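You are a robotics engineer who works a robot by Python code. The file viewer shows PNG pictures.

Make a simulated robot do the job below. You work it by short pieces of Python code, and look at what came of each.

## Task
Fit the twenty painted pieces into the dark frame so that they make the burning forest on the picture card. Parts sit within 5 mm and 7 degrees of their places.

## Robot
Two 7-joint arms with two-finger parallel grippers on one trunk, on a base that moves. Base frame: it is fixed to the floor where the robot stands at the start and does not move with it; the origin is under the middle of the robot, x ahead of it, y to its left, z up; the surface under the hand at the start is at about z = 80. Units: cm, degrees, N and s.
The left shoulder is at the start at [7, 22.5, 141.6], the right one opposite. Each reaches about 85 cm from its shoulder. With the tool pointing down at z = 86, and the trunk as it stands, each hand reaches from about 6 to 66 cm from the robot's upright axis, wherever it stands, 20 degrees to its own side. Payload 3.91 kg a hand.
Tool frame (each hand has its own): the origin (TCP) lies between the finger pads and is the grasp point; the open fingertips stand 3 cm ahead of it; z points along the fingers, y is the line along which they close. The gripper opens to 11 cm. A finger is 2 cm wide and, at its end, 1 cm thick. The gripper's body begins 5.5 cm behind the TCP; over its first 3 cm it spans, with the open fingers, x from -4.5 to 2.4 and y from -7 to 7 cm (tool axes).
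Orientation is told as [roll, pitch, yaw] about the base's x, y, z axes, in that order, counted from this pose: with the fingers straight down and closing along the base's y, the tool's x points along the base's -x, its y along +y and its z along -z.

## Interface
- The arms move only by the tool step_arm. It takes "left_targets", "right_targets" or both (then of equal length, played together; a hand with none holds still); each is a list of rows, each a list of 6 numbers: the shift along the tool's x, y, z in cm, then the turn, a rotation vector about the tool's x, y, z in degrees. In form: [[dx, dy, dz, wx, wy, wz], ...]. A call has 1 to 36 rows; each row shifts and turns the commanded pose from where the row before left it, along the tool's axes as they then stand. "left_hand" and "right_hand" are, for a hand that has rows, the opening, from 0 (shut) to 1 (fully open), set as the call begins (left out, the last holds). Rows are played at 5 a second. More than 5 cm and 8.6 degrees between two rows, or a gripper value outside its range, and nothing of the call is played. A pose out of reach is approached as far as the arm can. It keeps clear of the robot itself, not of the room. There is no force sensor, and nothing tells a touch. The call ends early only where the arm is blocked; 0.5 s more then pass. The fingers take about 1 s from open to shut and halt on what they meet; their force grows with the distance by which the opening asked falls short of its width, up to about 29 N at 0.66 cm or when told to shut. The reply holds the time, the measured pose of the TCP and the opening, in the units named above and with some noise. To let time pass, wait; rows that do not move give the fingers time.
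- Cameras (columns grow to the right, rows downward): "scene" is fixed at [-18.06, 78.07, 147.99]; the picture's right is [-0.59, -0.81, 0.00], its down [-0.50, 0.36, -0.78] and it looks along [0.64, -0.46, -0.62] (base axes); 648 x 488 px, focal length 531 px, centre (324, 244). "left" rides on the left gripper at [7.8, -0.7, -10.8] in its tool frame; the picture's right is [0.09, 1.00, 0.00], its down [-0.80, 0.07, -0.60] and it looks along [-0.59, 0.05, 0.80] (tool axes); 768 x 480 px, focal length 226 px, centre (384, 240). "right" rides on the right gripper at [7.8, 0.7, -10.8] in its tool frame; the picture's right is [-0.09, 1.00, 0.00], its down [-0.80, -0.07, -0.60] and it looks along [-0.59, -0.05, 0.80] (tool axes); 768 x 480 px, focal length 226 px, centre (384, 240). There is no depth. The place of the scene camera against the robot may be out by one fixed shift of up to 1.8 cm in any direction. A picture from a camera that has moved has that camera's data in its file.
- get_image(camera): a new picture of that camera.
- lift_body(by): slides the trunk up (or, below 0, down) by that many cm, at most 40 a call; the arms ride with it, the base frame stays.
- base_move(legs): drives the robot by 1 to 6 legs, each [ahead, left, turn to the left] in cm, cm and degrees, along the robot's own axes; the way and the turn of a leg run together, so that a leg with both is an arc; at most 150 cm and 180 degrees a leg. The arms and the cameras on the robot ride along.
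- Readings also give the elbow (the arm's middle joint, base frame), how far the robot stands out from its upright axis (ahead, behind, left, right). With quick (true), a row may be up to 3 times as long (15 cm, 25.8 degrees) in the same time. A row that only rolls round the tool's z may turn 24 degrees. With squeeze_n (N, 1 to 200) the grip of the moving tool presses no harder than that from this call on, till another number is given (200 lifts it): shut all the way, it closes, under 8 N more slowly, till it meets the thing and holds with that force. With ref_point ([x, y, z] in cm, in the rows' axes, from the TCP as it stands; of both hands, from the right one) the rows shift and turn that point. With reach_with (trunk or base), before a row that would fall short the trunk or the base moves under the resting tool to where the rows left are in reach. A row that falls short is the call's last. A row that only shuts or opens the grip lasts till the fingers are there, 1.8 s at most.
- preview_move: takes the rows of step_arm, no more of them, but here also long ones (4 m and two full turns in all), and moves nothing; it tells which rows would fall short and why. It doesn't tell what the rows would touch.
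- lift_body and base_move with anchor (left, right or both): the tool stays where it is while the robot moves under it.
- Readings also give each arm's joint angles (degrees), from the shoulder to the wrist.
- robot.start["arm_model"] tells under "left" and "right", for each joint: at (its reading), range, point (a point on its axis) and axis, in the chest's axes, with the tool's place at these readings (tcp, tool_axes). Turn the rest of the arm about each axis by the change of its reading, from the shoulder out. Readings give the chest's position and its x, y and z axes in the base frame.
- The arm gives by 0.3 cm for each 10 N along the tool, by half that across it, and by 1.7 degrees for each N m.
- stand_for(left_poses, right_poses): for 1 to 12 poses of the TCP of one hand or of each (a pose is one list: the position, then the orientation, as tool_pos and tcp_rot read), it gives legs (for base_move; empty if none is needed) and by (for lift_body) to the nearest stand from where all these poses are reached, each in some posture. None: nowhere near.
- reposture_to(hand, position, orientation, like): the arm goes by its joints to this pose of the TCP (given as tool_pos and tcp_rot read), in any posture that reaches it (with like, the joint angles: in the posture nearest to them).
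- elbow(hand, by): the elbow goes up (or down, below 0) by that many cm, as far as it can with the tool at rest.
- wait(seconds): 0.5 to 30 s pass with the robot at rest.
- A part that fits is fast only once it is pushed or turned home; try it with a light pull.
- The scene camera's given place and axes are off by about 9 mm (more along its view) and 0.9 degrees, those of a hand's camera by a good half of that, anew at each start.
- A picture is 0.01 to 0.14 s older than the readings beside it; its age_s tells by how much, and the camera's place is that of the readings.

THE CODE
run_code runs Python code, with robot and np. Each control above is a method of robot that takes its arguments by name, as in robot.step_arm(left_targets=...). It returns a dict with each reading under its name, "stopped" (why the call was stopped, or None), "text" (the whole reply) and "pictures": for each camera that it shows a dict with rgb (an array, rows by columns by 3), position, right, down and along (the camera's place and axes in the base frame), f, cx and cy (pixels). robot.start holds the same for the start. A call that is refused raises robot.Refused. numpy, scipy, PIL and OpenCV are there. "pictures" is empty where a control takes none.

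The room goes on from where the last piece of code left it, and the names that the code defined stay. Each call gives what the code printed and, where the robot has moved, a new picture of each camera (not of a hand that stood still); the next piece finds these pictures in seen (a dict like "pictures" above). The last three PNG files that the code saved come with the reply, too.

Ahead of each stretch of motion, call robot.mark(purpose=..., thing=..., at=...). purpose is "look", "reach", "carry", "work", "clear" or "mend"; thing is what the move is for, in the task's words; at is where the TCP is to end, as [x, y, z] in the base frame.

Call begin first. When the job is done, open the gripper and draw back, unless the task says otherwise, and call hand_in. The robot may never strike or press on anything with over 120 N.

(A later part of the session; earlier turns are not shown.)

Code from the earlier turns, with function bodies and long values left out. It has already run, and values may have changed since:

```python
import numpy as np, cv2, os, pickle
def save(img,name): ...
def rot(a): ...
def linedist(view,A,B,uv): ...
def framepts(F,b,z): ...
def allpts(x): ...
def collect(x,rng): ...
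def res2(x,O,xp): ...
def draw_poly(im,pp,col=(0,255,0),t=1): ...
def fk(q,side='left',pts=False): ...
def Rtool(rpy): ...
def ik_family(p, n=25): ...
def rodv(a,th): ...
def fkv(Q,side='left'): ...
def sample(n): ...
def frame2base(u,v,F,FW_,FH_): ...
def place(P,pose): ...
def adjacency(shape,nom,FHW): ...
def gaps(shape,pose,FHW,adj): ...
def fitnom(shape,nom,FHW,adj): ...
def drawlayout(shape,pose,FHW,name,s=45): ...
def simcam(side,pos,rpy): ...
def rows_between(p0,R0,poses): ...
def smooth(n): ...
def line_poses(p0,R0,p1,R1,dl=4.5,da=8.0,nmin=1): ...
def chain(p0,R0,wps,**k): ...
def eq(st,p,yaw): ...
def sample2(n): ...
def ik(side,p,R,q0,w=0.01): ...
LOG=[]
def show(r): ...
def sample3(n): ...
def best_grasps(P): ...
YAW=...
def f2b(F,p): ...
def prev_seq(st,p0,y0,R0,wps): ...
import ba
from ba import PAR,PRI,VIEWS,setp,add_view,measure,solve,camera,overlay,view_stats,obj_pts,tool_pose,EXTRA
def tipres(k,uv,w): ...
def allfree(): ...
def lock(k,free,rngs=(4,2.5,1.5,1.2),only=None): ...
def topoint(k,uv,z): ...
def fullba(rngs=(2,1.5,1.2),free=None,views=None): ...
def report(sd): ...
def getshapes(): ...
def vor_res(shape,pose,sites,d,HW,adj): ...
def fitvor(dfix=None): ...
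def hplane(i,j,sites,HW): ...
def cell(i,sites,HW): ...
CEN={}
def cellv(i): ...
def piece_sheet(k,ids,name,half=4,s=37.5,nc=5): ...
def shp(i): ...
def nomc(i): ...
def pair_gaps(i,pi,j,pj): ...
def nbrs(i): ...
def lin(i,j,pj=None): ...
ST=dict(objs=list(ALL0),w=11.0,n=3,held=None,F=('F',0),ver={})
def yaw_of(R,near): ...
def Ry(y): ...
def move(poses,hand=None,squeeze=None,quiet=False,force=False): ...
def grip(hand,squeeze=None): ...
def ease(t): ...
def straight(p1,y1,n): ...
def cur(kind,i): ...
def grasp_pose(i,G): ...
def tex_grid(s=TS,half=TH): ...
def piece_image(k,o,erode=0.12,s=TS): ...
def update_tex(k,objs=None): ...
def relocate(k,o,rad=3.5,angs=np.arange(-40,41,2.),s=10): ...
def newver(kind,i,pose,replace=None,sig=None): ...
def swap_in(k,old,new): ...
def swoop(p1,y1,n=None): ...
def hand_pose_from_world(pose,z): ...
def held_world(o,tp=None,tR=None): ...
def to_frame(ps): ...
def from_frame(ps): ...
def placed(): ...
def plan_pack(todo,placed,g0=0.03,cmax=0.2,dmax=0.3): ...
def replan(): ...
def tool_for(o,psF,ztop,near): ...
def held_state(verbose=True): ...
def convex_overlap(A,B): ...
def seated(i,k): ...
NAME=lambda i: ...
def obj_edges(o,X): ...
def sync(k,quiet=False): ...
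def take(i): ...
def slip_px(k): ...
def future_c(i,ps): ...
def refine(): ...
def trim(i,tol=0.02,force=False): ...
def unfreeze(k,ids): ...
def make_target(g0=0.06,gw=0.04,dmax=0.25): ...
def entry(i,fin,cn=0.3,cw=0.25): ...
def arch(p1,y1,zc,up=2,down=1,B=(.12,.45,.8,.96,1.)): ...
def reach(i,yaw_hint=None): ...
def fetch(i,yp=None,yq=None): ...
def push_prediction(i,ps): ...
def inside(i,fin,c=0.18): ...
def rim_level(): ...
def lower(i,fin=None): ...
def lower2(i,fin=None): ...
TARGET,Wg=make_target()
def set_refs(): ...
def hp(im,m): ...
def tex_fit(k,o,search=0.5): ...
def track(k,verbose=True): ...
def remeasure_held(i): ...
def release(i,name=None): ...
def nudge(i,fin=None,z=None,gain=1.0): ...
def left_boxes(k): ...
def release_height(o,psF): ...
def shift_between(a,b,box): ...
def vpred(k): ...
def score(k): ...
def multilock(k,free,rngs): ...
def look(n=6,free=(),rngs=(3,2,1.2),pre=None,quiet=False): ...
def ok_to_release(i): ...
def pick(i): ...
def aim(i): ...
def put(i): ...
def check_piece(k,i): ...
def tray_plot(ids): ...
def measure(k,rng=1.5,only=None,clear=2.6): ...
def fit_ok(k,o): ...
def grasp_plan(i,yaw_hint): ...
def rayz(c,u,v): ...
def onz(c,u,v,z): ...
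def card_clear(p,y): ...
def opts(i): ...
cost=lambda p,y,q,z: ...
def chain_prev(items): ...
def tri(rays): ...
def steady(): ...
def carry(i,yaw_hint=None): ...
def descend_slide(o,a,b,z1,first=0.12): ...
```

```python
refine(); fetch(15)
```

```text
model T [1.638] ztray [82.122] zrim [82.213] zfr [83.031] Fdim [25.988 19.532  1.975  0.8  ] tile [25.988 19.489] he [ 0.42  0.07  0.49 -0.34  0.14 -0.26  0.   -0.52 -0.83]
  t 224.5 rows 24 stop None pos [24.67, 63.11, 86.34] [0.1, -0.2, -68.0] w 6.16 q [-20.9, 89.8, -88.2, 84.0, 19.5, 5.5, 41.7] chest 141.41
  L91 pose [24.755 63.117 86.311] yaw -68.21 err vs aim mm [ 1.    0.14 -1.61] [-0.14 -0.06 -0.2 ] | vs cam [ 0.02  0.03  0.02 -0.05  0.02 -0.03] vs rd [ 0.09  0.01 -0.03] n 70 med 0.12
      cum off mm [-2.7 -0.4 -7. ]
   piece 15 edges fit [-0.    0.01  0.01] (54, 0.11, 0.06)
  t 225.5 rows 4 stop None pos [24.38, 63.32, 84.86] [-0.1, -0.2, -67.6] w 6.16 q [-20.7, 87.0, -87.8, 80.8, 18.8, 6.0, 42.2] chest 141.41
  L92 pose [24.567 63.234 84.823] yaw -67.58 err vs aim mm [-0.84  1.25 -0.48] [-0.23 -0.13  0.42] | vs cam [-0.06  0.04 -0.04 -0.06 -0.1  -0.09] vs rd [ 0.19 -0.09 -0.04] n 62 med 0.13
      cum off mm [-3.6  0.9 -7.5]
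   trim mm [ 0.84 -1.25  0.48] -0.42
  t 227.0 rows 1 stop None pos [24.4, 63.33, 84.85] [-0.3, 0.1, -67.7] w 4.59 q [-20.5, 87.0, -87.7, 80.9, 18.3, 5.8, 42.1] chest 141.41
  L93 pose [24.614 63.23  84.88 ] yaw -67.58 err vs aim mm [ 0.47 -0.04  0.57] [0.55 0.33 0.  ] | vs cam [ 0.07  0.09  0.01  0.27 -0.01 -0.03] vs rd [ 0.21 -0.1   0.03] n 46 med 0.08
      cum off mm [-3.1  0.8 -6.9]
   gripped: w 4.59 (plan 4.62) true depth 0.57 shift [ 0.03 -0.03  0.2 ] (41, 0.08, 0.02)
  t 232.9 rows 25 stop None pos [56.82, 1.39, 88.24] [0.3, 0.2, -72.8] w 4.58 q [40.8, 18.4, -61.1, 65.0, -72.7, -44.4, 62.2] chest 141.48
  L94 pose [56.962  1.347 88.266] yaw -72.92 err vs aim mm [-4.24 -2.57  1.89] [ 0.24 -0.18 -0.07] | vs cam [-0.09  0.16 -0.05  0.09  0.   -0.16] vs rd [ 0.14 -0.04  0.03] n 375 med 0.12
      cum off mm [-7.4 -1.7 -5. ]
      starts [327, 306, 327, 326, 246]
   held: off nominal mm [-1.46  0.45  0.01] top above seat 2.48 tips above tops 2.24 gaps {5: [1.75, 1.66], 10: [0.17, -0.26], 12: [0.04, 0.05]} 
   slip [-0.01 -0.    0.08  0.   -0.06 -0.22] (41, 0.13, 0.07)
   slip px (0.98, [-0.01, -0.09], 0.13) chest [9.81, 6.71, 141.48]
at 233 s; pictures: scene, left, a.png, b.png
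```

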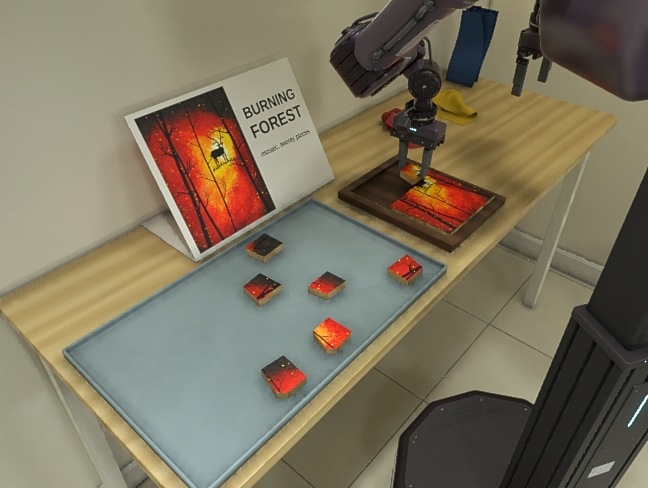

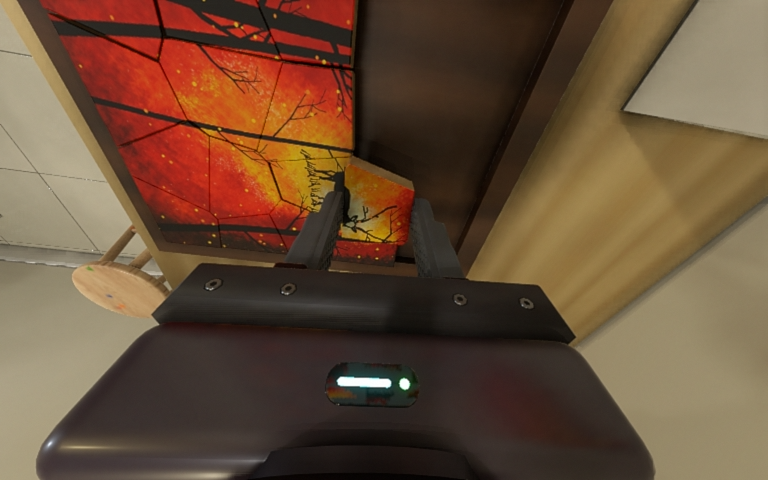

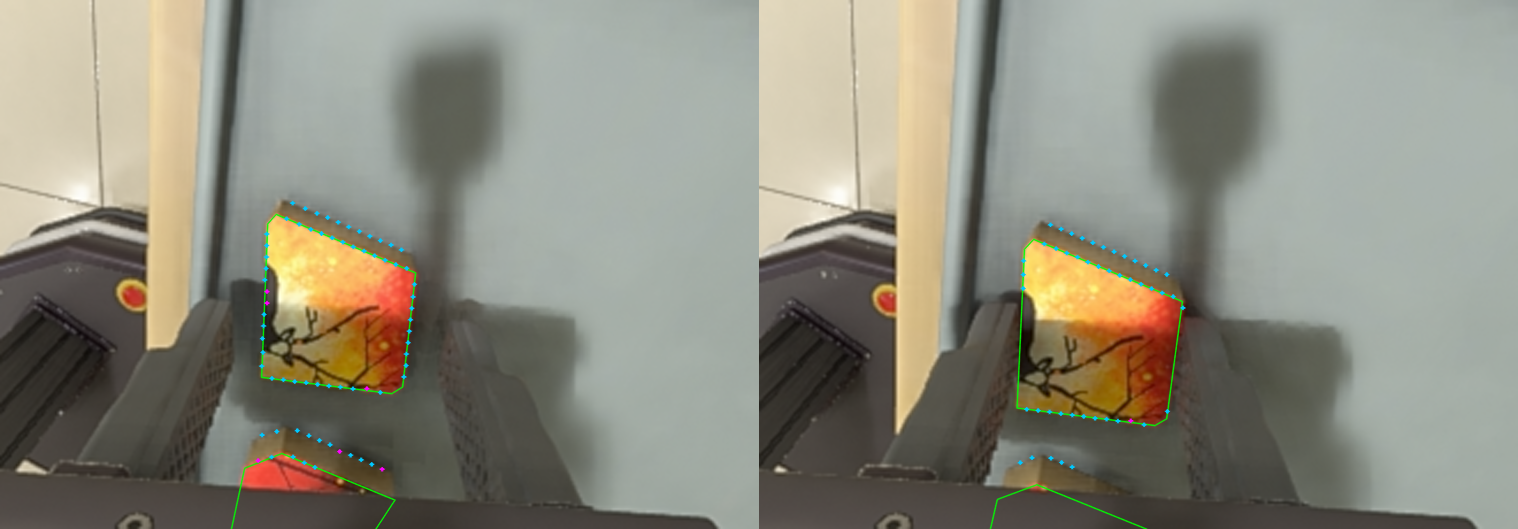

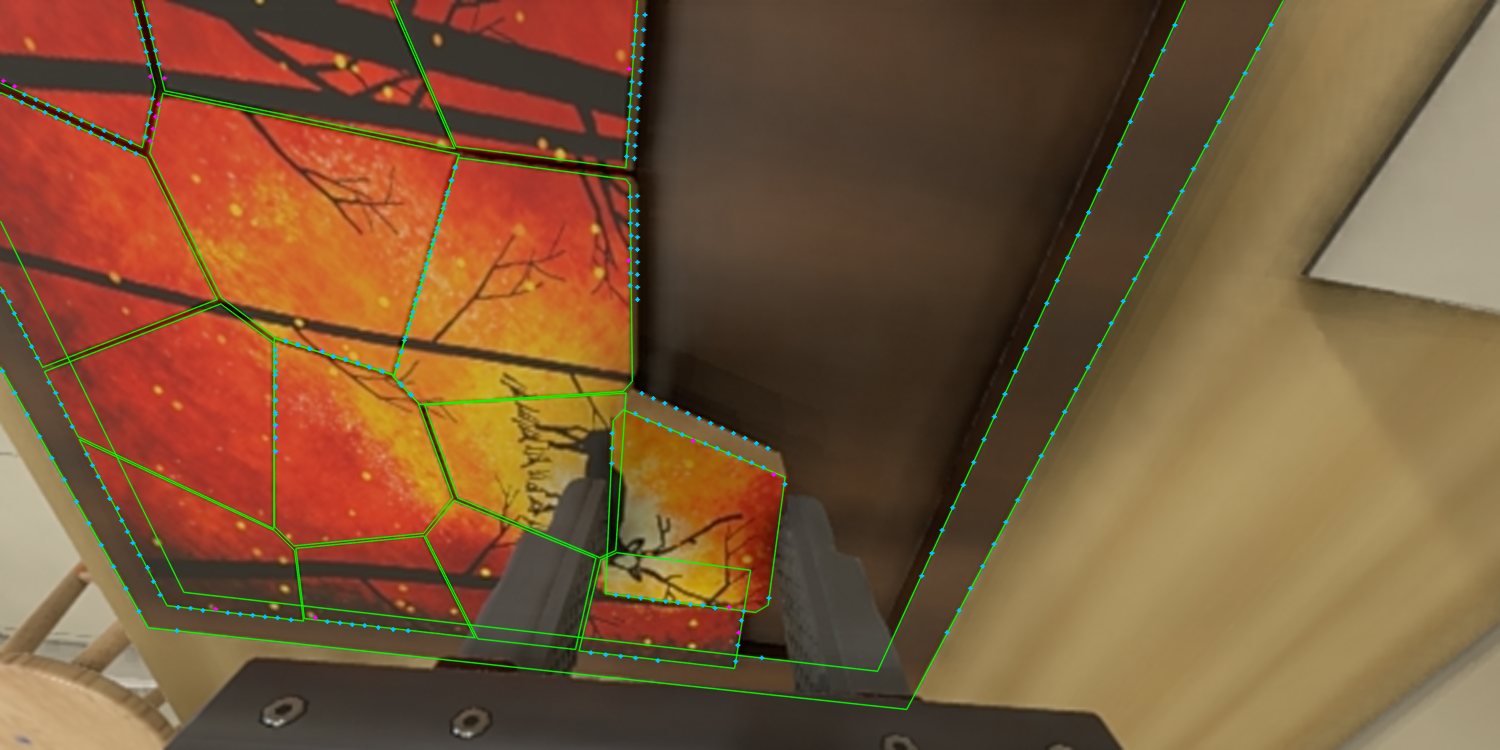

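```python
track(ST['k']); held_state(); print(TARGET[15]-np.r_[CEN[15],0]); k=put(15)
```

```text
paint check 9:[-0.2  0.   0.1] 14:[-0.1 -0.   0.2] 2:[-0.  -0.3  0.1] 8:[ 0.2  0.3 -0.3] 0:[-0.2 -0.6  0.4]* 18:[-0.4 -0.2 -0.1]* 10:[-0.2 -0.  -0.1] 1:[0.2 0.2 0.2] 12:[-0.1 -0.3 -0. ] 11:[ 0.  -0.3 -0.5] 4:[-0.5 -0.1  0.1]* 5:[-0.1 -0.5 -0. ]*
   held: off nominal mm [-1.77  0.54  0.05] top above seat 2.50 tips above tops 2.26 gaps {5: [2.31, 2.16], 10: [-0.11, -0.59], 12: [-0.27, -0.26]} 
   slip [-0.01 -0.    0.1   0.   -0.05 -0.19] (41, 0.13, 0.07)
[-0.09674476 -0.04536878  0.        ]
   plan: entry [3.9 1.8 0. ] wall 90.0  drop 0.69 rim level 0.78
  t 235.2 rows 10 stop None pos [56.97, 1.51, 86.4] [-0.3, -0.2, -72.9] w 4.58 q [40.2, 17.9, -62.1, 61.8, -68.7, -43.1, 58.3] chest 141.48
  L95 pose [57.085  1.51  86.536] yaw -72.88 err vs aim mm [0.46 2.25 0.56] [-0.2   0.    0.07] | vs cam [ 0.1   0.15  0.09 -0.05 -0.13 -0.11] vs rd [ 0.12 -0.    0.14] n 348 med 0.18
      cum off mm [-7.3  0.6 -4.2]
      starts [279, 279, 175, 281, 157]
   paint check 9:[-0.4  0.   0. ] 14:[-0.3 -0.   0.2] 2:[-0.3 -0.3  0.2]* 10:[-0.4 -0.1  0. ]* 1:[0.  0.2 0.2] 12:[-0.4 -0.3 -0. ]* 11:[-0.3 -0.3 -0.5] 0:[-0.3 -0.1 -0. ] 18:[-0.3 -0.   0. ] 4:[-0.4 -0.1  0.2] 5:[-0.2 -0.1  0.2]
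   held: off nominal mm [-0.23  1.51 -0.21] top above seat 0.75 tips above tops 0.51 gaps {5: [3.19, 3.24], 10: [1.77, 1.54], 12: [0.68, 0.7]} 
   slip [-0.01 -0.02 -0.16 -0.    0.03  0.01] (38, 0.19, 0.13)
   slip px (0.98, [-0.01, -0.1], 0.14) chest [9.82, 6.71, 141.48]
   release ok? True off target [ 0.74  1.97 -0.21] above release height 0.05
  t 236.2 rows 1 stop None pos [56.99, 1.51, 86.42] [-0.3, -0.2, -72.9] w 5.55 q [40.3, 17.8, -62.1, 61.7, -68.8, -43.0, 58.3] chest 141.48
  L96 pose [57.1    1.491 86.557] yaw -72.93 err vs aim mm [ 0.2  -0.11  0.19] [ 0.02  0.04 -0.03] | vs cam [ 0.09  0.14  0.1  -0.07 -0.16 -0.17] vs rd [ 0.11 -0.02  0.14] n 428 med 0.14
      cum off mm [-7.2  0.4 -4. ]
      starts [355, 356, 180, 355, 194]
   paint check 9:[-0.5  0.  -0. ]* 14:[-0.4 -0.   0.1] 1:[0.  0.2 0.1] 11:[-0.2 -0.4 -0.6] 0:[-0.4 -0.1 -0.1] 18:[-0.3 -0.1 -0.1] 4:[-0.4 -0.2  0.2] 5:[-0.3 -0.3  0. ]* 2:[-0.2 -0.1 -0.1] 10:[-0.1 -0.1 -0.2] 12:[-0.  -0.1 -0.1] 15:[-0.2 -0.1  0.1]
   SEATED 15 off nominal mm [ 0.42  1.06 -0.2 ] gaps {5: [2.98, 3.05], 10: [2.42, 2.18], 12: [1.47, 1.49]} dz,tilt [ 0.02 -0.36  0.88] +- [0.04 0.24 0.58] (42, 0.11, 0.05)
at 236 s; pictures: scene, left, a.png, b.png
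```

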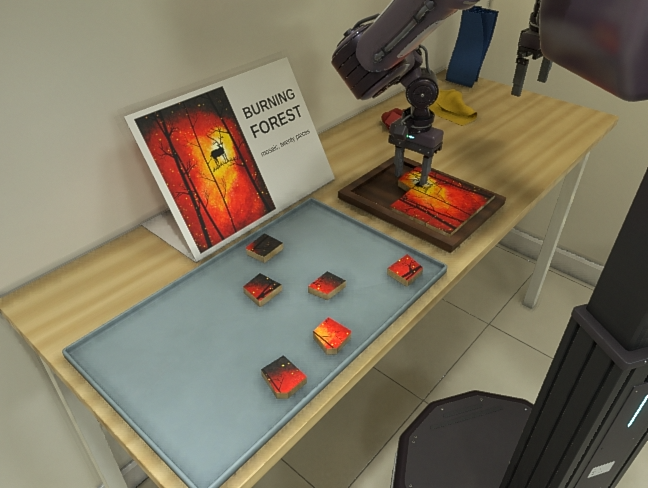

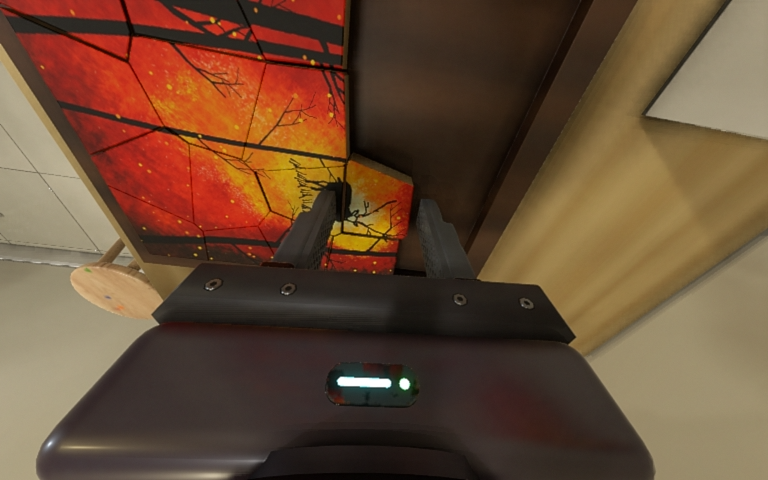

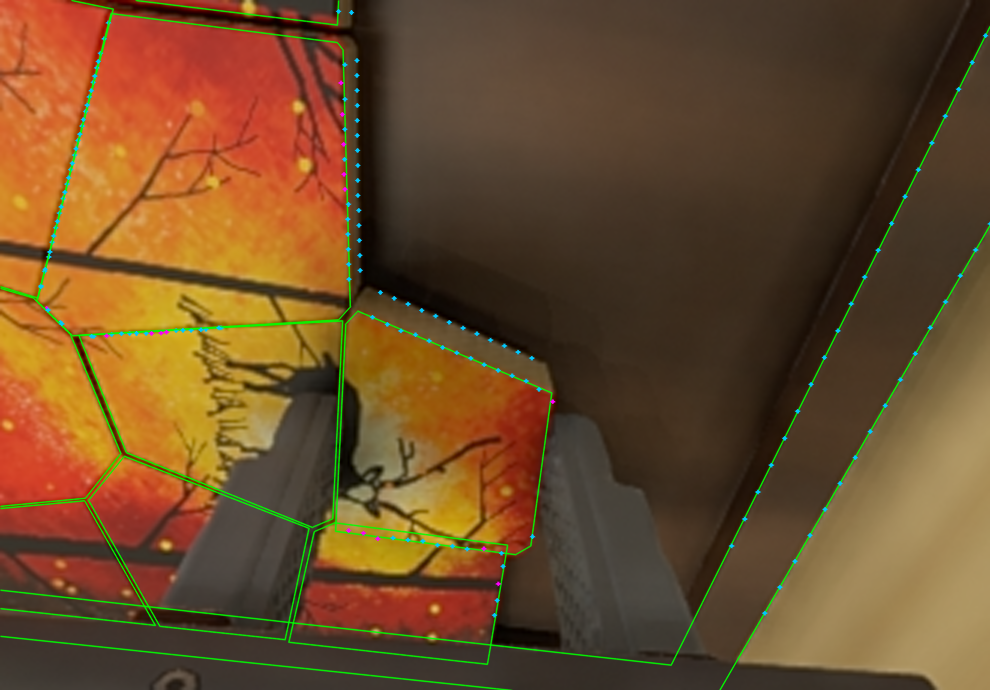

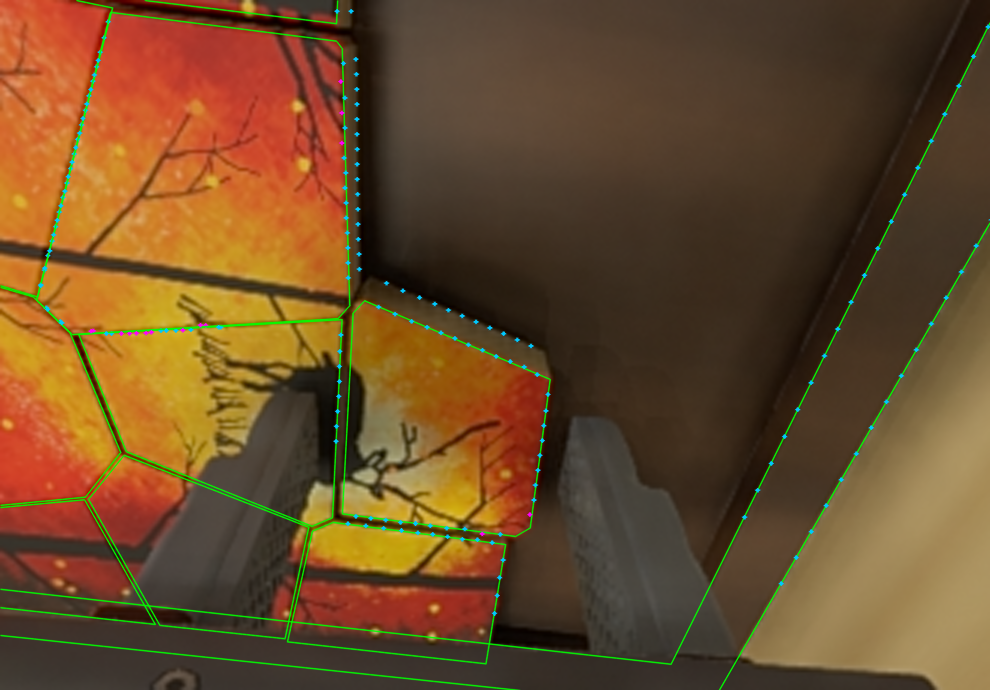

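```python
refine(); fetch(17)
```

```text
model T [1.638] ztray [82.119] zrim [82.211] zfr [83.029] Fdim [25.989 19.536  1.975  0.8  ] tile [25.992 19.49 ] he [ 0.42  0.07  0.49 -0.34  0.14 -0.26  0.   -0.53 -0.82]
  t 240.8 rows 18 stop None pos [30.15, 43.84, 86.34] [-0.4, -0.2, -72.9] w 6.66 q [-11.5, 90.5, -75.7, 111.4, -3.0, -20.6, 36.3] chest 141.49
  L97 pose [30.379 43.871 86.351] yaw -72.79 err vs aim mm [ 3.87  0.44 -1.18] [ 0.03  0.1  -0.25] | vs cam [ 0.08  0.21 -0.02  0.28 -0.1  -0.02] vs rd [0.23 0.03 0.01] n 212 med 0.13
      cum off mm [-3.3  0.8 -5.3]
      starts [147, 142, 109, 128, 78]
   piece 17 edges fit [ 0.   -0.    0.09] (56, 0.13, 0.0)
  t 241.7 rows 4 stop None pos [29.74, 43.75, 84.82] [0.0, 0.0, -72.4] w 6.66 q [-11.8, 87.4, -75.8, 108.8, -2.5, -21.5, 35.8] chest 141.48
  L98 pose [29.967 43.744 84.834] yaw -72.31 err vs aim mm [-0.26 -0.79 -0.36] [ 0.29 -0.09  0.14] | vs cam [-0.03  0.12 -0.13  0.15 -0.1   0.04] vs rd [ 0.23 -0.01  0.01] n 229 med 0.11
      cum off mm [-3.5  0.1 -5.6]
      starts [168, 169, 169, 129, 118]
   trim mm [0.26 0.79 0.36] -0.14
  t 243.1 rows 1 stop None pos [29.73, 43.76, 84.83] [-0.1, -0.3, -72.3] w 5.1 q [-11.9, 87.5, -75.9, 108.6, -2.2, -20.8, 35.7] chest 141.49
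  L99 pose [29.968 43.755 84.886] yaw -72.31 err vs aim mm [0.01 0.12 0.53] [-0.55  0.12  0.  ] | vs cam [-0.01 -0.05 -0.06 -0.02  0.05 -0.07] vs rd [ 0.24 -0.    0.06] n 215 med 0.09
      cum off mm [-3.5  0.2 -5. ]
      starts [162, 162, 162, 132, 162]
   gripped: w 5.10 (plan 5.18) true depth 0.56 shift [-0.03 -0.11  1.09] (47, 0.13, 0.04)
  t 249.5 rows 31 stop None pos [56.0, 6.19, 88.03] [0.0, 0.0, 108.7] w 5.12 q [46.5, 29.4, -75.9, 75.4, -69.0, -32.9, -108.5] chest 141.27
  L100 pose [56.157  6.036 88.119] yaw -251.37 err vs aim mm [-1.48 -3.56  0.33] [-0.11 -0.12  0.35] | vs cam [-0.08 -0.16  0.02  0.03 -0.1  -0.11] vs rd [ 0.16 -0.15  0.09] n 347 med 0.12
      cum off mm [-5.  -3.4 -4.7]
      starts [289, 243, 309, 331, 293]
   held: off nominal mm [-2.29  0.01  0.19] top above seat 2.33 tips above tops 2.09 gaps {12: [0.52, 0.46], 15: [-0.55, -0.8]} 
   slip [-0.01  0.   -0.16  0.01  0.02 -0.66] (36, 0.19, 0.06)
   slip px (0.98, [0.03, -0.14], 0.17) chest [9.7, 6.71, 141.27]
at 250 s; pictures: scene, left, a.png, b.png
```

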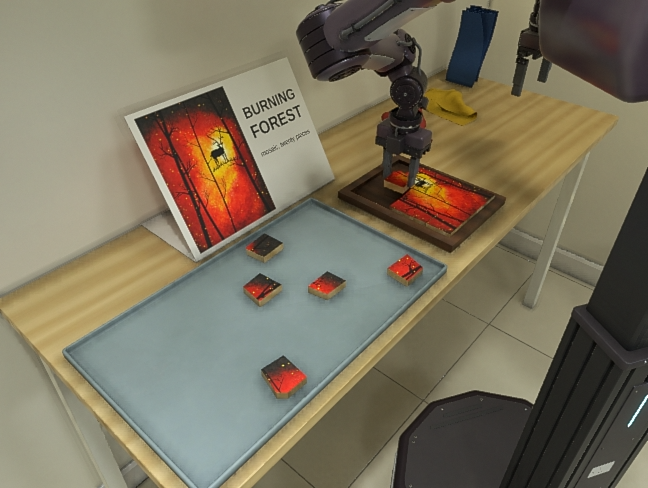

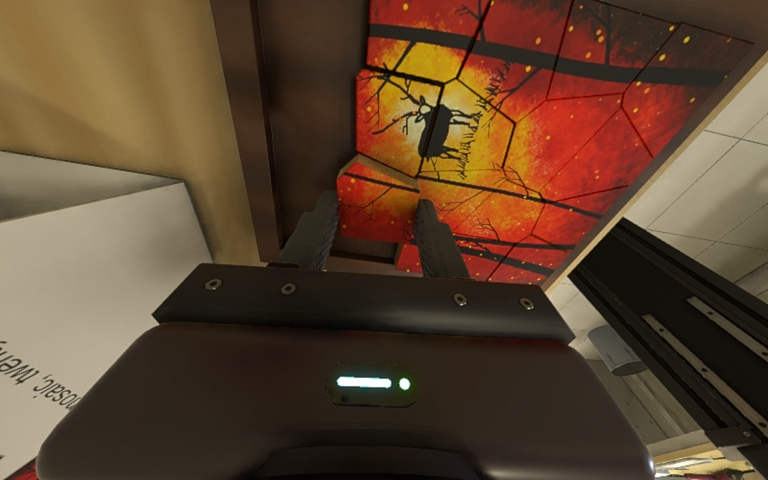

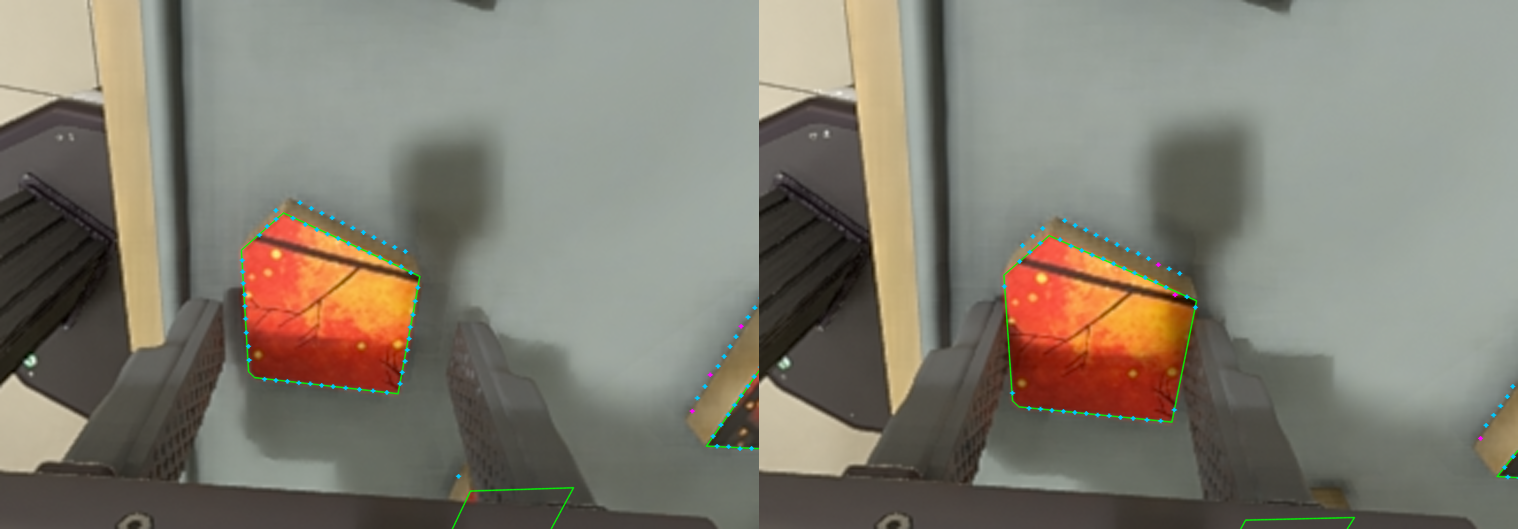

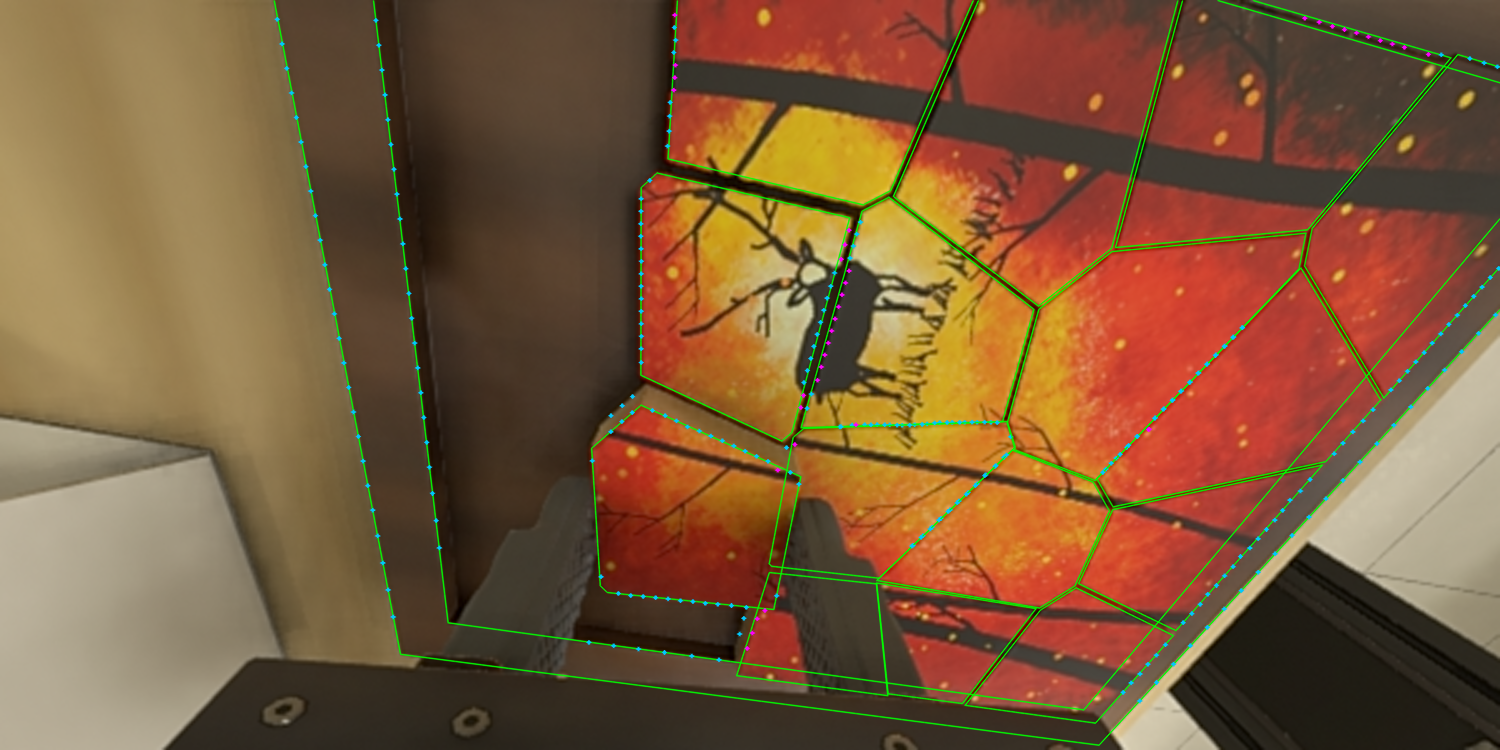

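```python
def polydist(A,B):
    """separation of two convex outlines (below 0: overlap)"""
    best=-9
    for P,Q in((A,B),(B,A)):
        E=np.roll(P,-1,0)-P; N=np.c_[E[:,1],-E[:,0]]/np.linalg.norm(E,axis=1)[:,None]; N*=np.sign(((P-P.mean(0))*N).sum(1))[:,None]
        best=max(best,max(((Q-p)@n).min() for p,n in zip(P,N)))
    return best
def room(i,ps):
    A=place(shp(i),ps); d={j:round(10*polydist(A,place(shp(j),q)),1) for j,q in placed().items() if j!=i}
    d={j:float(v) for j,v in d.items() if v<8}; d.update({j:round(float(10*pair_gaps(i,ps,j,None).min()),1) for j in nbrs(i) if j>=20}); return d
track(ST['k']); held_state(); print(TARGET[17]-np.r_[CEN[17],0]); ins,_=entry(17,TARGET[17]); r_=room(17,ins); print(r_,room(17,TARGET[17]))
if min(r_.values())>2.2: k=put(17)
```

```text
paint check 14:[-0.5 -0.1  0.2]* 6:[-0.7  0.   0.1]* 8:[-0.3  0.   0.4] 1:[-0.1  0.1  0.2] 11:[-0.5 -0.5 -0.5]* 0:[-0.6 -0.1 -0. ]* 18:[-0.4 -0.1 -0. ] 4:[-0.5 -0.1  0.1] 2:[-0.3  0.  -0.1] 10:[-0.2  0.2 -0.3] 12:[-0.2  0.3  0. ] 15:[-0.3  0.1  0.1] 9:[-0.   0.   0.1] 5:[-0.1  0.2  0. ]
   held: off nominal mm [-2.31  0.01  0.18] top above seat 2.33 tips above tops 2.09 gaps {12: [0.5, 0.44], 15: [-0.56, -0.81]} 
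   slip [-0.01  0.   -0.17  0.01  0.01 -0.68] (36, 0.19, 0.06)
[-0.12486298 -0.08701232  0.        ]
{4: 3.6, 12: 3.0, 15: 3.0} {4: 3.4, 10: 4.3, 12: 1.4, 15: -1.3}
   plan: entry [1.2 4.2 0. ] wall 90.0  drop 0.69 rim level 0.78
  t 251.6 rows 10 stop None pos [56.25, 6.35, 86.42] [0.2, 0.0, 108.2] w 5.12 q [46.0, 28.4, -77.0, 72.2, -66.1, -32.3, -111.7] chest 141.27
  L101 pose [56.386  6.163 86.517] yaw -251.85 err vs aim mm [1.01 1.94 0.37] [-0.17 -0.09 -0.3 ] | vs cam [ 0.09 -0.17  0.06 -0.06 -0.16 -0.19] vs rd [ 0.14 -0.19  0.1 ] n 415 med 0.16
      cum off mm [-4.  -1.4 -4.3]
      starts [329, 291, 329, 293, 305]
   paint check 8:[-0.3 -0.   0.5] 1:[-0.2  0.2  0.2] 18:[-0.5 -0.1 -0.1]* 2:[-0.5 -0.   0. ]* 10:[-0.3  0.2 -0.3]* 12:[-0.3  0.3  0. ] 15:[-0.4  0.2  0.1]* 9:[-0.2 -0.   0.1] 5:[-0.1  0.3  0. ] 14:[-0.1  0.  -0. ] 6:[-0.1  0.   0. ] 11:[0.  0.1 0.3] 0:[-0.1  0.  -0. ]
   held: off nominal mm [ 0.13  0.79 -0.01] top above seat 0.73 tips above tops 0.49 gaps {12: [2.95, 3.03], 15: [0.55, 0.5]} 
   slip [-0.01  0.    0.08  0.01  0.05 -0.78] (33, 0.12, 0.0)
   slip px (0.97, [0.02, -0.16], 0.21) chest [9.7, 6.7, 141.27]
   release ok? True off target [ 1.38  1.66 -0.01] above release height 0.04
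  t 252.9 rows 1 stop None pos [56.25, 6.32, 86.34] [0.1, 0.0, 108.1] w 6.11 q [46.0, 28.3, -77.0, 72.1, -66.1, -32.2, -111.7] chest 141.27
  L102 pose [56.406  6.078 86.419] yaw -251.89 err vs aim mm [ 0.35 -0.95 -1.02] [ 0.02  0.22 -0.08] | vs cam [ 0.09 -0.14  0.02 -0.03  0.03 -0.03] vs rd [ 0.16 -0.24  0.08] n 385 med 0.26
      cum off mm [-3.8 -2.3 -5.3]
   paint check 8:[ 0.1 -0.5  0.5]* 1:[ 0.2 -0.3  0.1] 12:[ 0.3 -0.3 -0. ] 9:[ 0.3 -0.5  0.1]* 5:[ 0.3 -0.2  0. ] 14:[ 0.3 -0.5 -0.1]* 6:[ 0.4 -0.5 -0. ]* 11:[ 0.6 -0.6 -0.1]* 0:[ 0.4 -0.5 -0. ]* 18:[ 0.5 -0.5  0. ]* 2:[ 0.5 -0.5  0. ]* 10:[ 0.5 -0.5 -0.1]* 15:[ 0.4 -0.8 -0.3]* 17:[ 0.4 -0.4 -0.2]*
   SEATED 17 off nominal mm [-0.11 -0.38 -0.36] gaps {12: [2.5, 2.84], 15: [0.08, 0.1]} dz,tilt [ 0.05  1.23 -0.05] +- [0.02 0.26 0.35] (48, 0.5, 0.33)
at 253 s; pictures: scene, left, a.png, b.png
```

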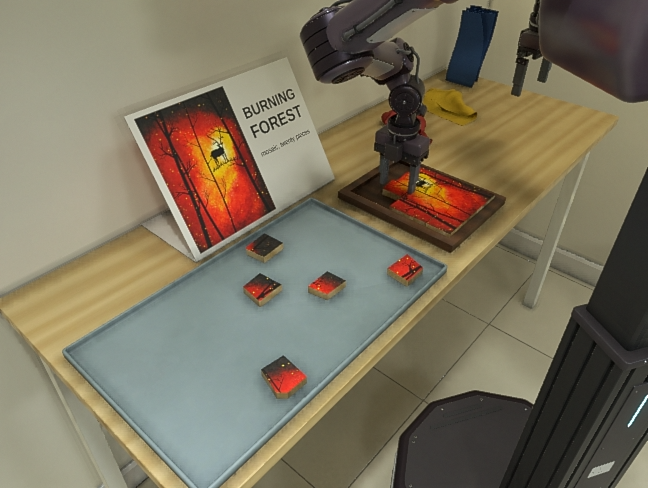

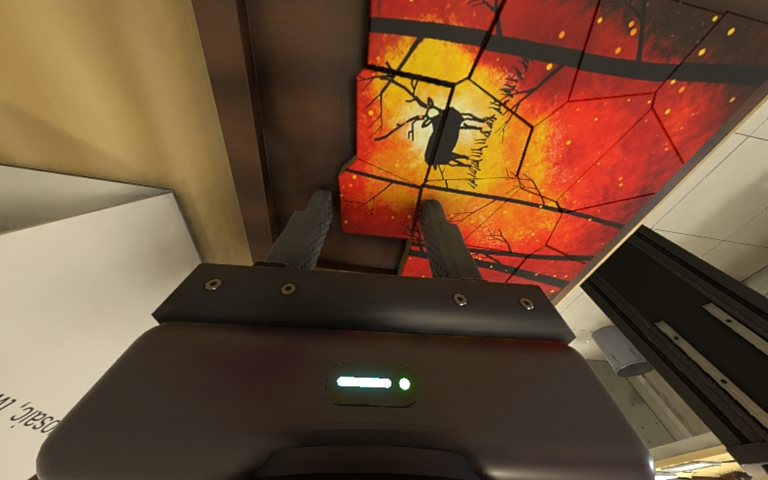

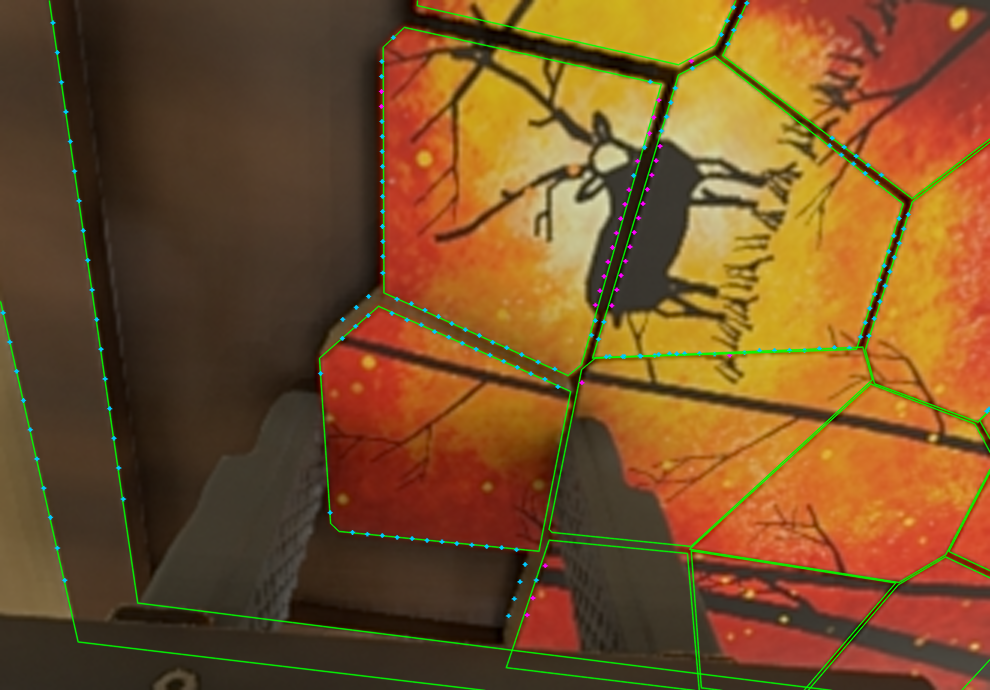

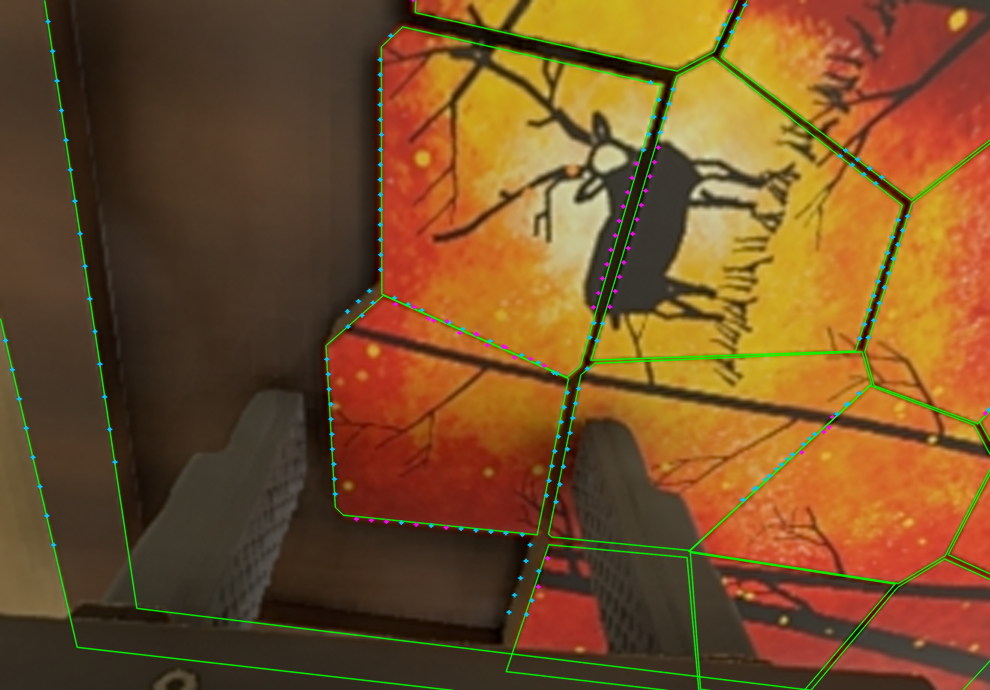

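```python
refine(); track(ST['k']); print({j:((q-np.r_[CEN[j],0])*[10,10,1]).round(1).tolist() for j,q in placed().items()}); fetch(19)
```

```text
model T [1.638] ztray [82.118] zrim [82.21] zfr [83.028] Fdim [25.99  19.536  1.975  0.8  ] tile [25.995 19.485] he [ 0.42  0.07  0.49 -0.34  0.14 -0.26  0.   -0.53 -0.8 ]
   paint check 1:[ 0.1 -0.1  0.1] 12:[ 0.1  0.  -0. ] 5:[-0.  -0.2  0.1] 8:[-0.2  0.2  0.1] 9:[-0.1  0.  -0. ] 14:[-0.5  0.2 -0.1]* 6:[-0.   0.1  0.1] 11:[-0.2  0.2  0. ] 0:[-0.5  0.3 -0.1]* 18:[-0.3  0.2  0. ]* 2:[-0.1 -0.2  0.3] 10:[0.  0.2 0. ] 15:[-0.4  0.3  0.1]* 17:[ 0.2 -0.1 -0.1]
{1: [0.0, -1.2, -0.1], 4: [-1.4, 0.1, 0.3], 12: [-1.6, -1.3, 0.1], 5: [-1.3, -0.6, -0.2], 8: [-0.4, -0.8, 0.3], 9: [-0.6, -0.7, 0.1], 6: [-1.8, -0.1, 0.2], 11: [0.1, -2.1, -0.3], 2: [-1.0, 0.1, -0.1], 10: [-0.8, -0.4, -0.5], 17: [-0.4, 0.1, -0.2], 14: [-0.6, -1.3, -0.1], 0: [-1.5, -0.4, 0.1], 18: [-0.6, -1.1, -0.2], 15: [0.1, 0.8, -0.3]}
  t 256.0 rows 12 stop None pos [35.2, 22.74, 86.42] [0.1, -0.4, 101.3] w 6.47 q [25.5, 64.3, -88.9, 116.0, -39.3, -45.1, -121.4] chest 141.23
  L103 pose [35.209 22.771 86.463] yaw -258.91 err vs aim mm [ 0.31  2.88 -0.06] [ 0.27 -0.07 -0.13] | vs cam [ 0.14 -0.07 -0.06 -0.07 -0.31 -0.27] vs rd [0.01 0.03 0.04] n 95 med 0.14
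      cum off mm [-3.8  0.7 -5.1]
      starts [69, 69, 52, 69, 54]
   piece 19 edges fit [-0.   -0.   -0.02] (64, 0.15, 0.03)
  t 257.2 rows 4 stop None pos [35.02, 22.35, 84.79] [0.1, -0.1, 101.3] w 6.4 q [24.7, 62.1, -89.7, 112.9, -36.5, -44.9, -123.3] chest 141.23
  L104 pose [35.123 22.299 84.892] yaw -258.76 err vs aim mm [-0.55 -1.85  0.23] [-0.01 -0.14  0.03] | vs cam [-0.06 -0.02 -0.12 -0.08 -0.32 -0.22] vs rd [ 0.1  -0.05  0.1 ] n 99 med 0.11
      cum off mm [-4.3 -1.2 -4.9]
   trim mm [ 0.55  1.85 -0.23] -0.03
  t 258.9 rows 1 stop None pos [35.1, 22.46, 84.95] [0.3, 0.1, 101.2] w 4.81 q [24.7, 62.4, -89.7, 112.9, -36.1, -44.2, -123.8] chest 141.24
  L105 pose [35.254 22.386 84.86 ] yaw -258.81 err vs aim mm [ 1.31  0.87 -0.31] [-0.28  0.2  -0.05] | vs cam [ 0.1  -0.05 -0.05 -0.08 -0.19 -0.22] vs rd [ 0.15 -0.07 -0.09] n 84 med 0.10
      cum off mm [-3.  -0.3 -5.2]
   gripped: w 4.81 (plan 4.86) true depth 0.59 shift [ 0.04  0.07 -0.33] (49, 0.1, 0.06)
  t 263.2 rows 21 stop None pos [54.92, 11.27, 88.08] [-0.3, -0.1, -164.5] w 4.8 q [35.6, 36.4, -62.7, 82.5, -71.6, -39.1, -27.7] chest 141.34
  L106 pose [55.223 11.319 88.17 ] yaw -164.65 err vs aim mm [-0.32  1.07  1.13] [0.17 0.2  0.01] | vs cam [ 0.16  0.12 -0.11 -0.18  0.1  -0.18] vs rd [0.3  0.05 0.09] n 284 med 0.12
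      cum off mm [-3.3  0.7 -4.1]
   held: off nominal mm [0.41 3.12 0.01] top above seat 2.40 tips above tops 2.14 gaps {4: [2.75, 3.01], 20: [-2.33, -2.26], 17: [3.8, 3.65], 12: [5.79, 5.82]} 
   slip [ 0.01  0.06  0.   -0.    0.03  0.13] (46, 0.08, 0.13)
   slip px (0.97, [-0.1, -0.09], 0.12) chest [9.84, 6.79, 141.34]
at 263 s; pictures: scene, left, a.png, b.png
```

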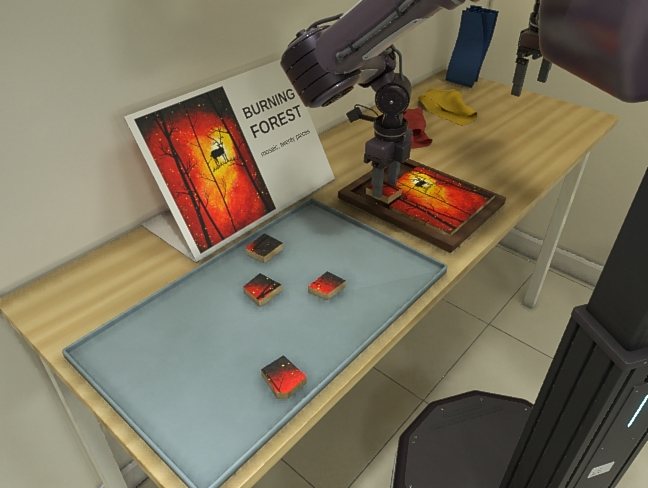

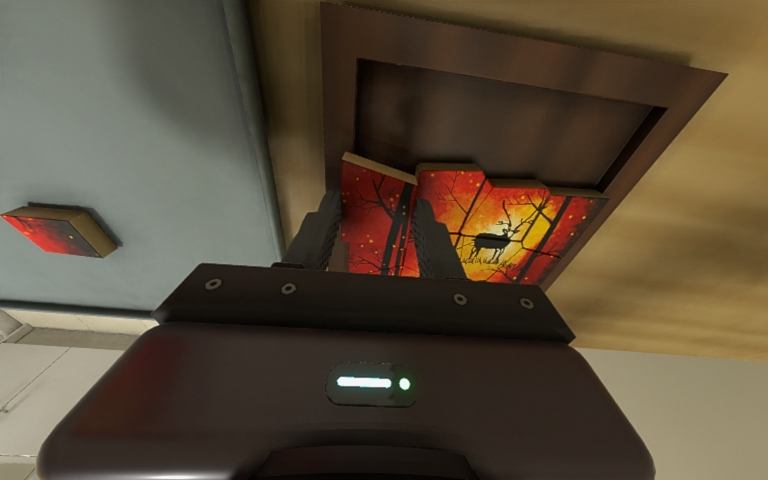

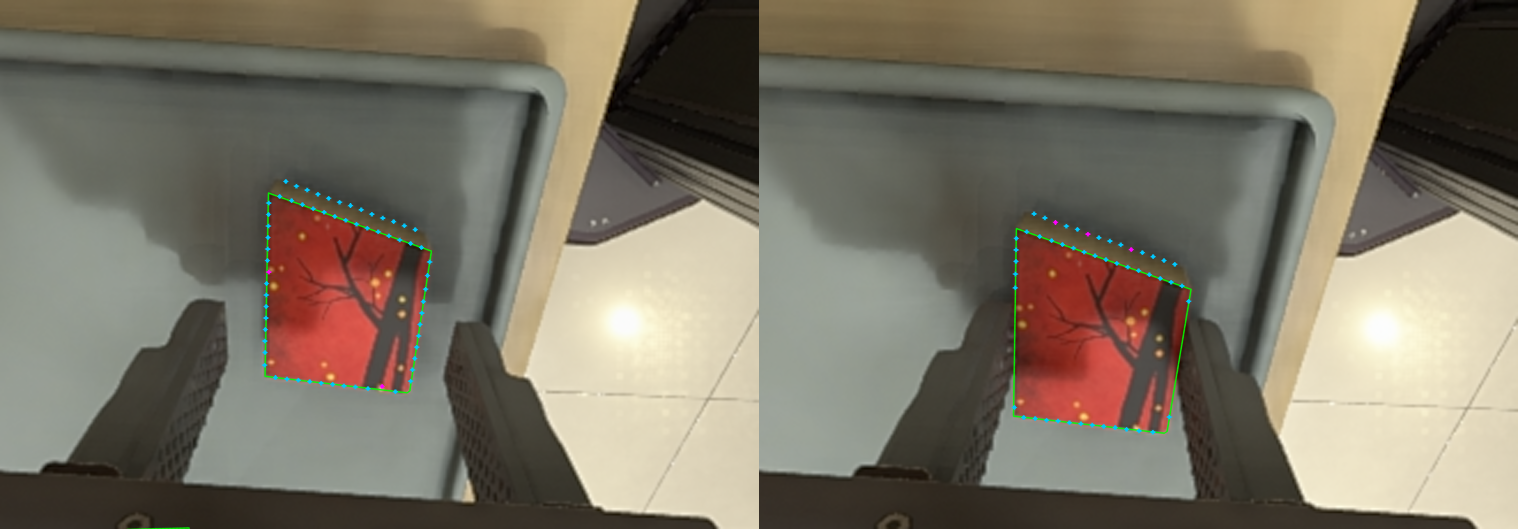

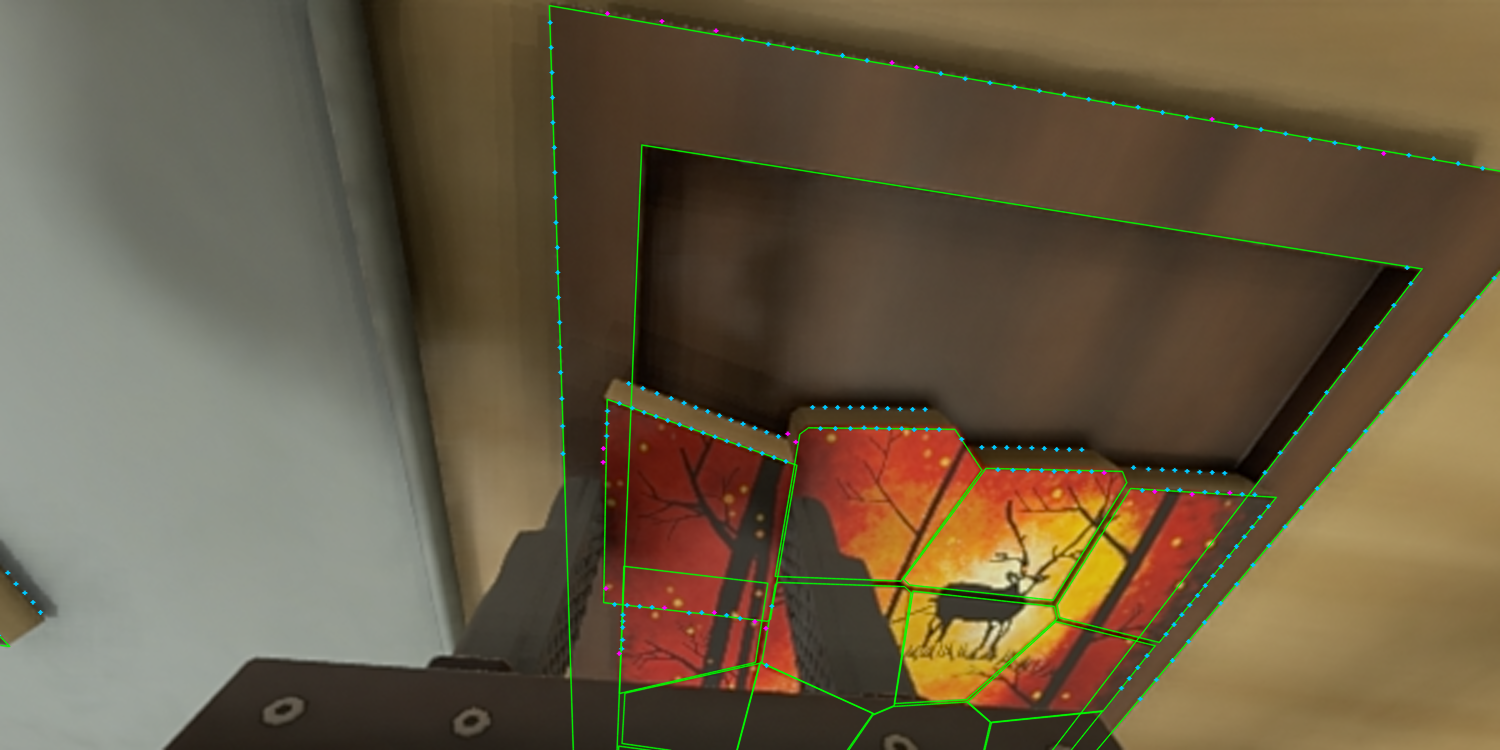

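```python
track(ST['k']); held_state(); print(TARGET[19]-np.r_[CEN[19],0]); ins,_=entry(19,TARGET[19]); r_=room(19,ins); print(r_,room(19,TARGET[19]))
k=put(19); save(overlay(k,(230,60,560,290),3),'a.png'); print(aim(19)-TARGET[19])
```

```text
paint check 4:[-0.5  0.2 -0.3]* 5:[-0.3 -0.   0.1] 6:[-0.4  0.2  0.4] 10:[-0.1  0.6  0. ]* 17:[ 0.4  0.  -0.2] 15:[-0.5  0.3  0.2]*
   held: off nominal mm [0.37 3.11 0.02] top above seat 2.40 tips above tops 2.14 gaps {4: [3.28, 3.27], 20: [-2.32, -2.26], 17: [3.8, 3.64], 12: [5.75, 5.79]} 
   slip [ 0.02  0.06  0.01 -0.    0.02  0.05] (43, 0.06, 0.14)
[-0.09395615 -0.13273821  0.        ]
{12: 5.1, 17: 3.0, 4: 3.0, 20: -1.7} {12: 1.6, 17: -0.7, 4: 2.0, 20: 2.1}
   plan: entry [1.  3.8 0. ] wall -1.7 two-stage drop 0.71 rim level 0.78
  t 265.3 rows 9 stop None pos [54.98, 10.79, 86.7] [0.1, 0.2, -164.5] w 4.8 q [35.1, 35.2, -63.7, 80.3, -68.5, -39.3, -29.9] chest 141.34
  L107 pose [55.195 10.762 86.856] yaw -164.66 err vs aim mm [ 0.08 -1.03  0.26] [-0.1  -0.15  0.01] | vs cam [ 0.05  0.06 -0.04 -0.21  0.11 -0.2 ] vs rd [ 0.22 -0.03  0.16] n 295 med 0.13
      cum off mm [-3.2 -0.3 -3.8]
   paint check 5:[-0.3 -0.   0.1] 6:[-0.2  0.2  0.4] 17:[ 0.8 -1.7  0. ]* 4:[-0.  -0.1  0.1] 10:[-0.  -0.1  0.3] 15:[ 0.2 -1.6  0.4]*
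   held: off nominal mm [-0.86 -1.51 -0.07] top above seat 1.09 tips above tops 0.83 gaps {4: [2.1, 2.17], 20: [2.26, 2.41], 17: [1.11, 1.04], 12: [1.48, 1.51]} 
   slip [-0.01 -0.02 -0.05  0.   -0.02 -0.02] (41, 0.07, 0.05)
   slip px (0.96, [-0.09, -0.08], 0.1) chest [9.84, 6.79, 141.34]
[0. 0. 0.]
at 265 s; pictures: scene, left, a.png
```

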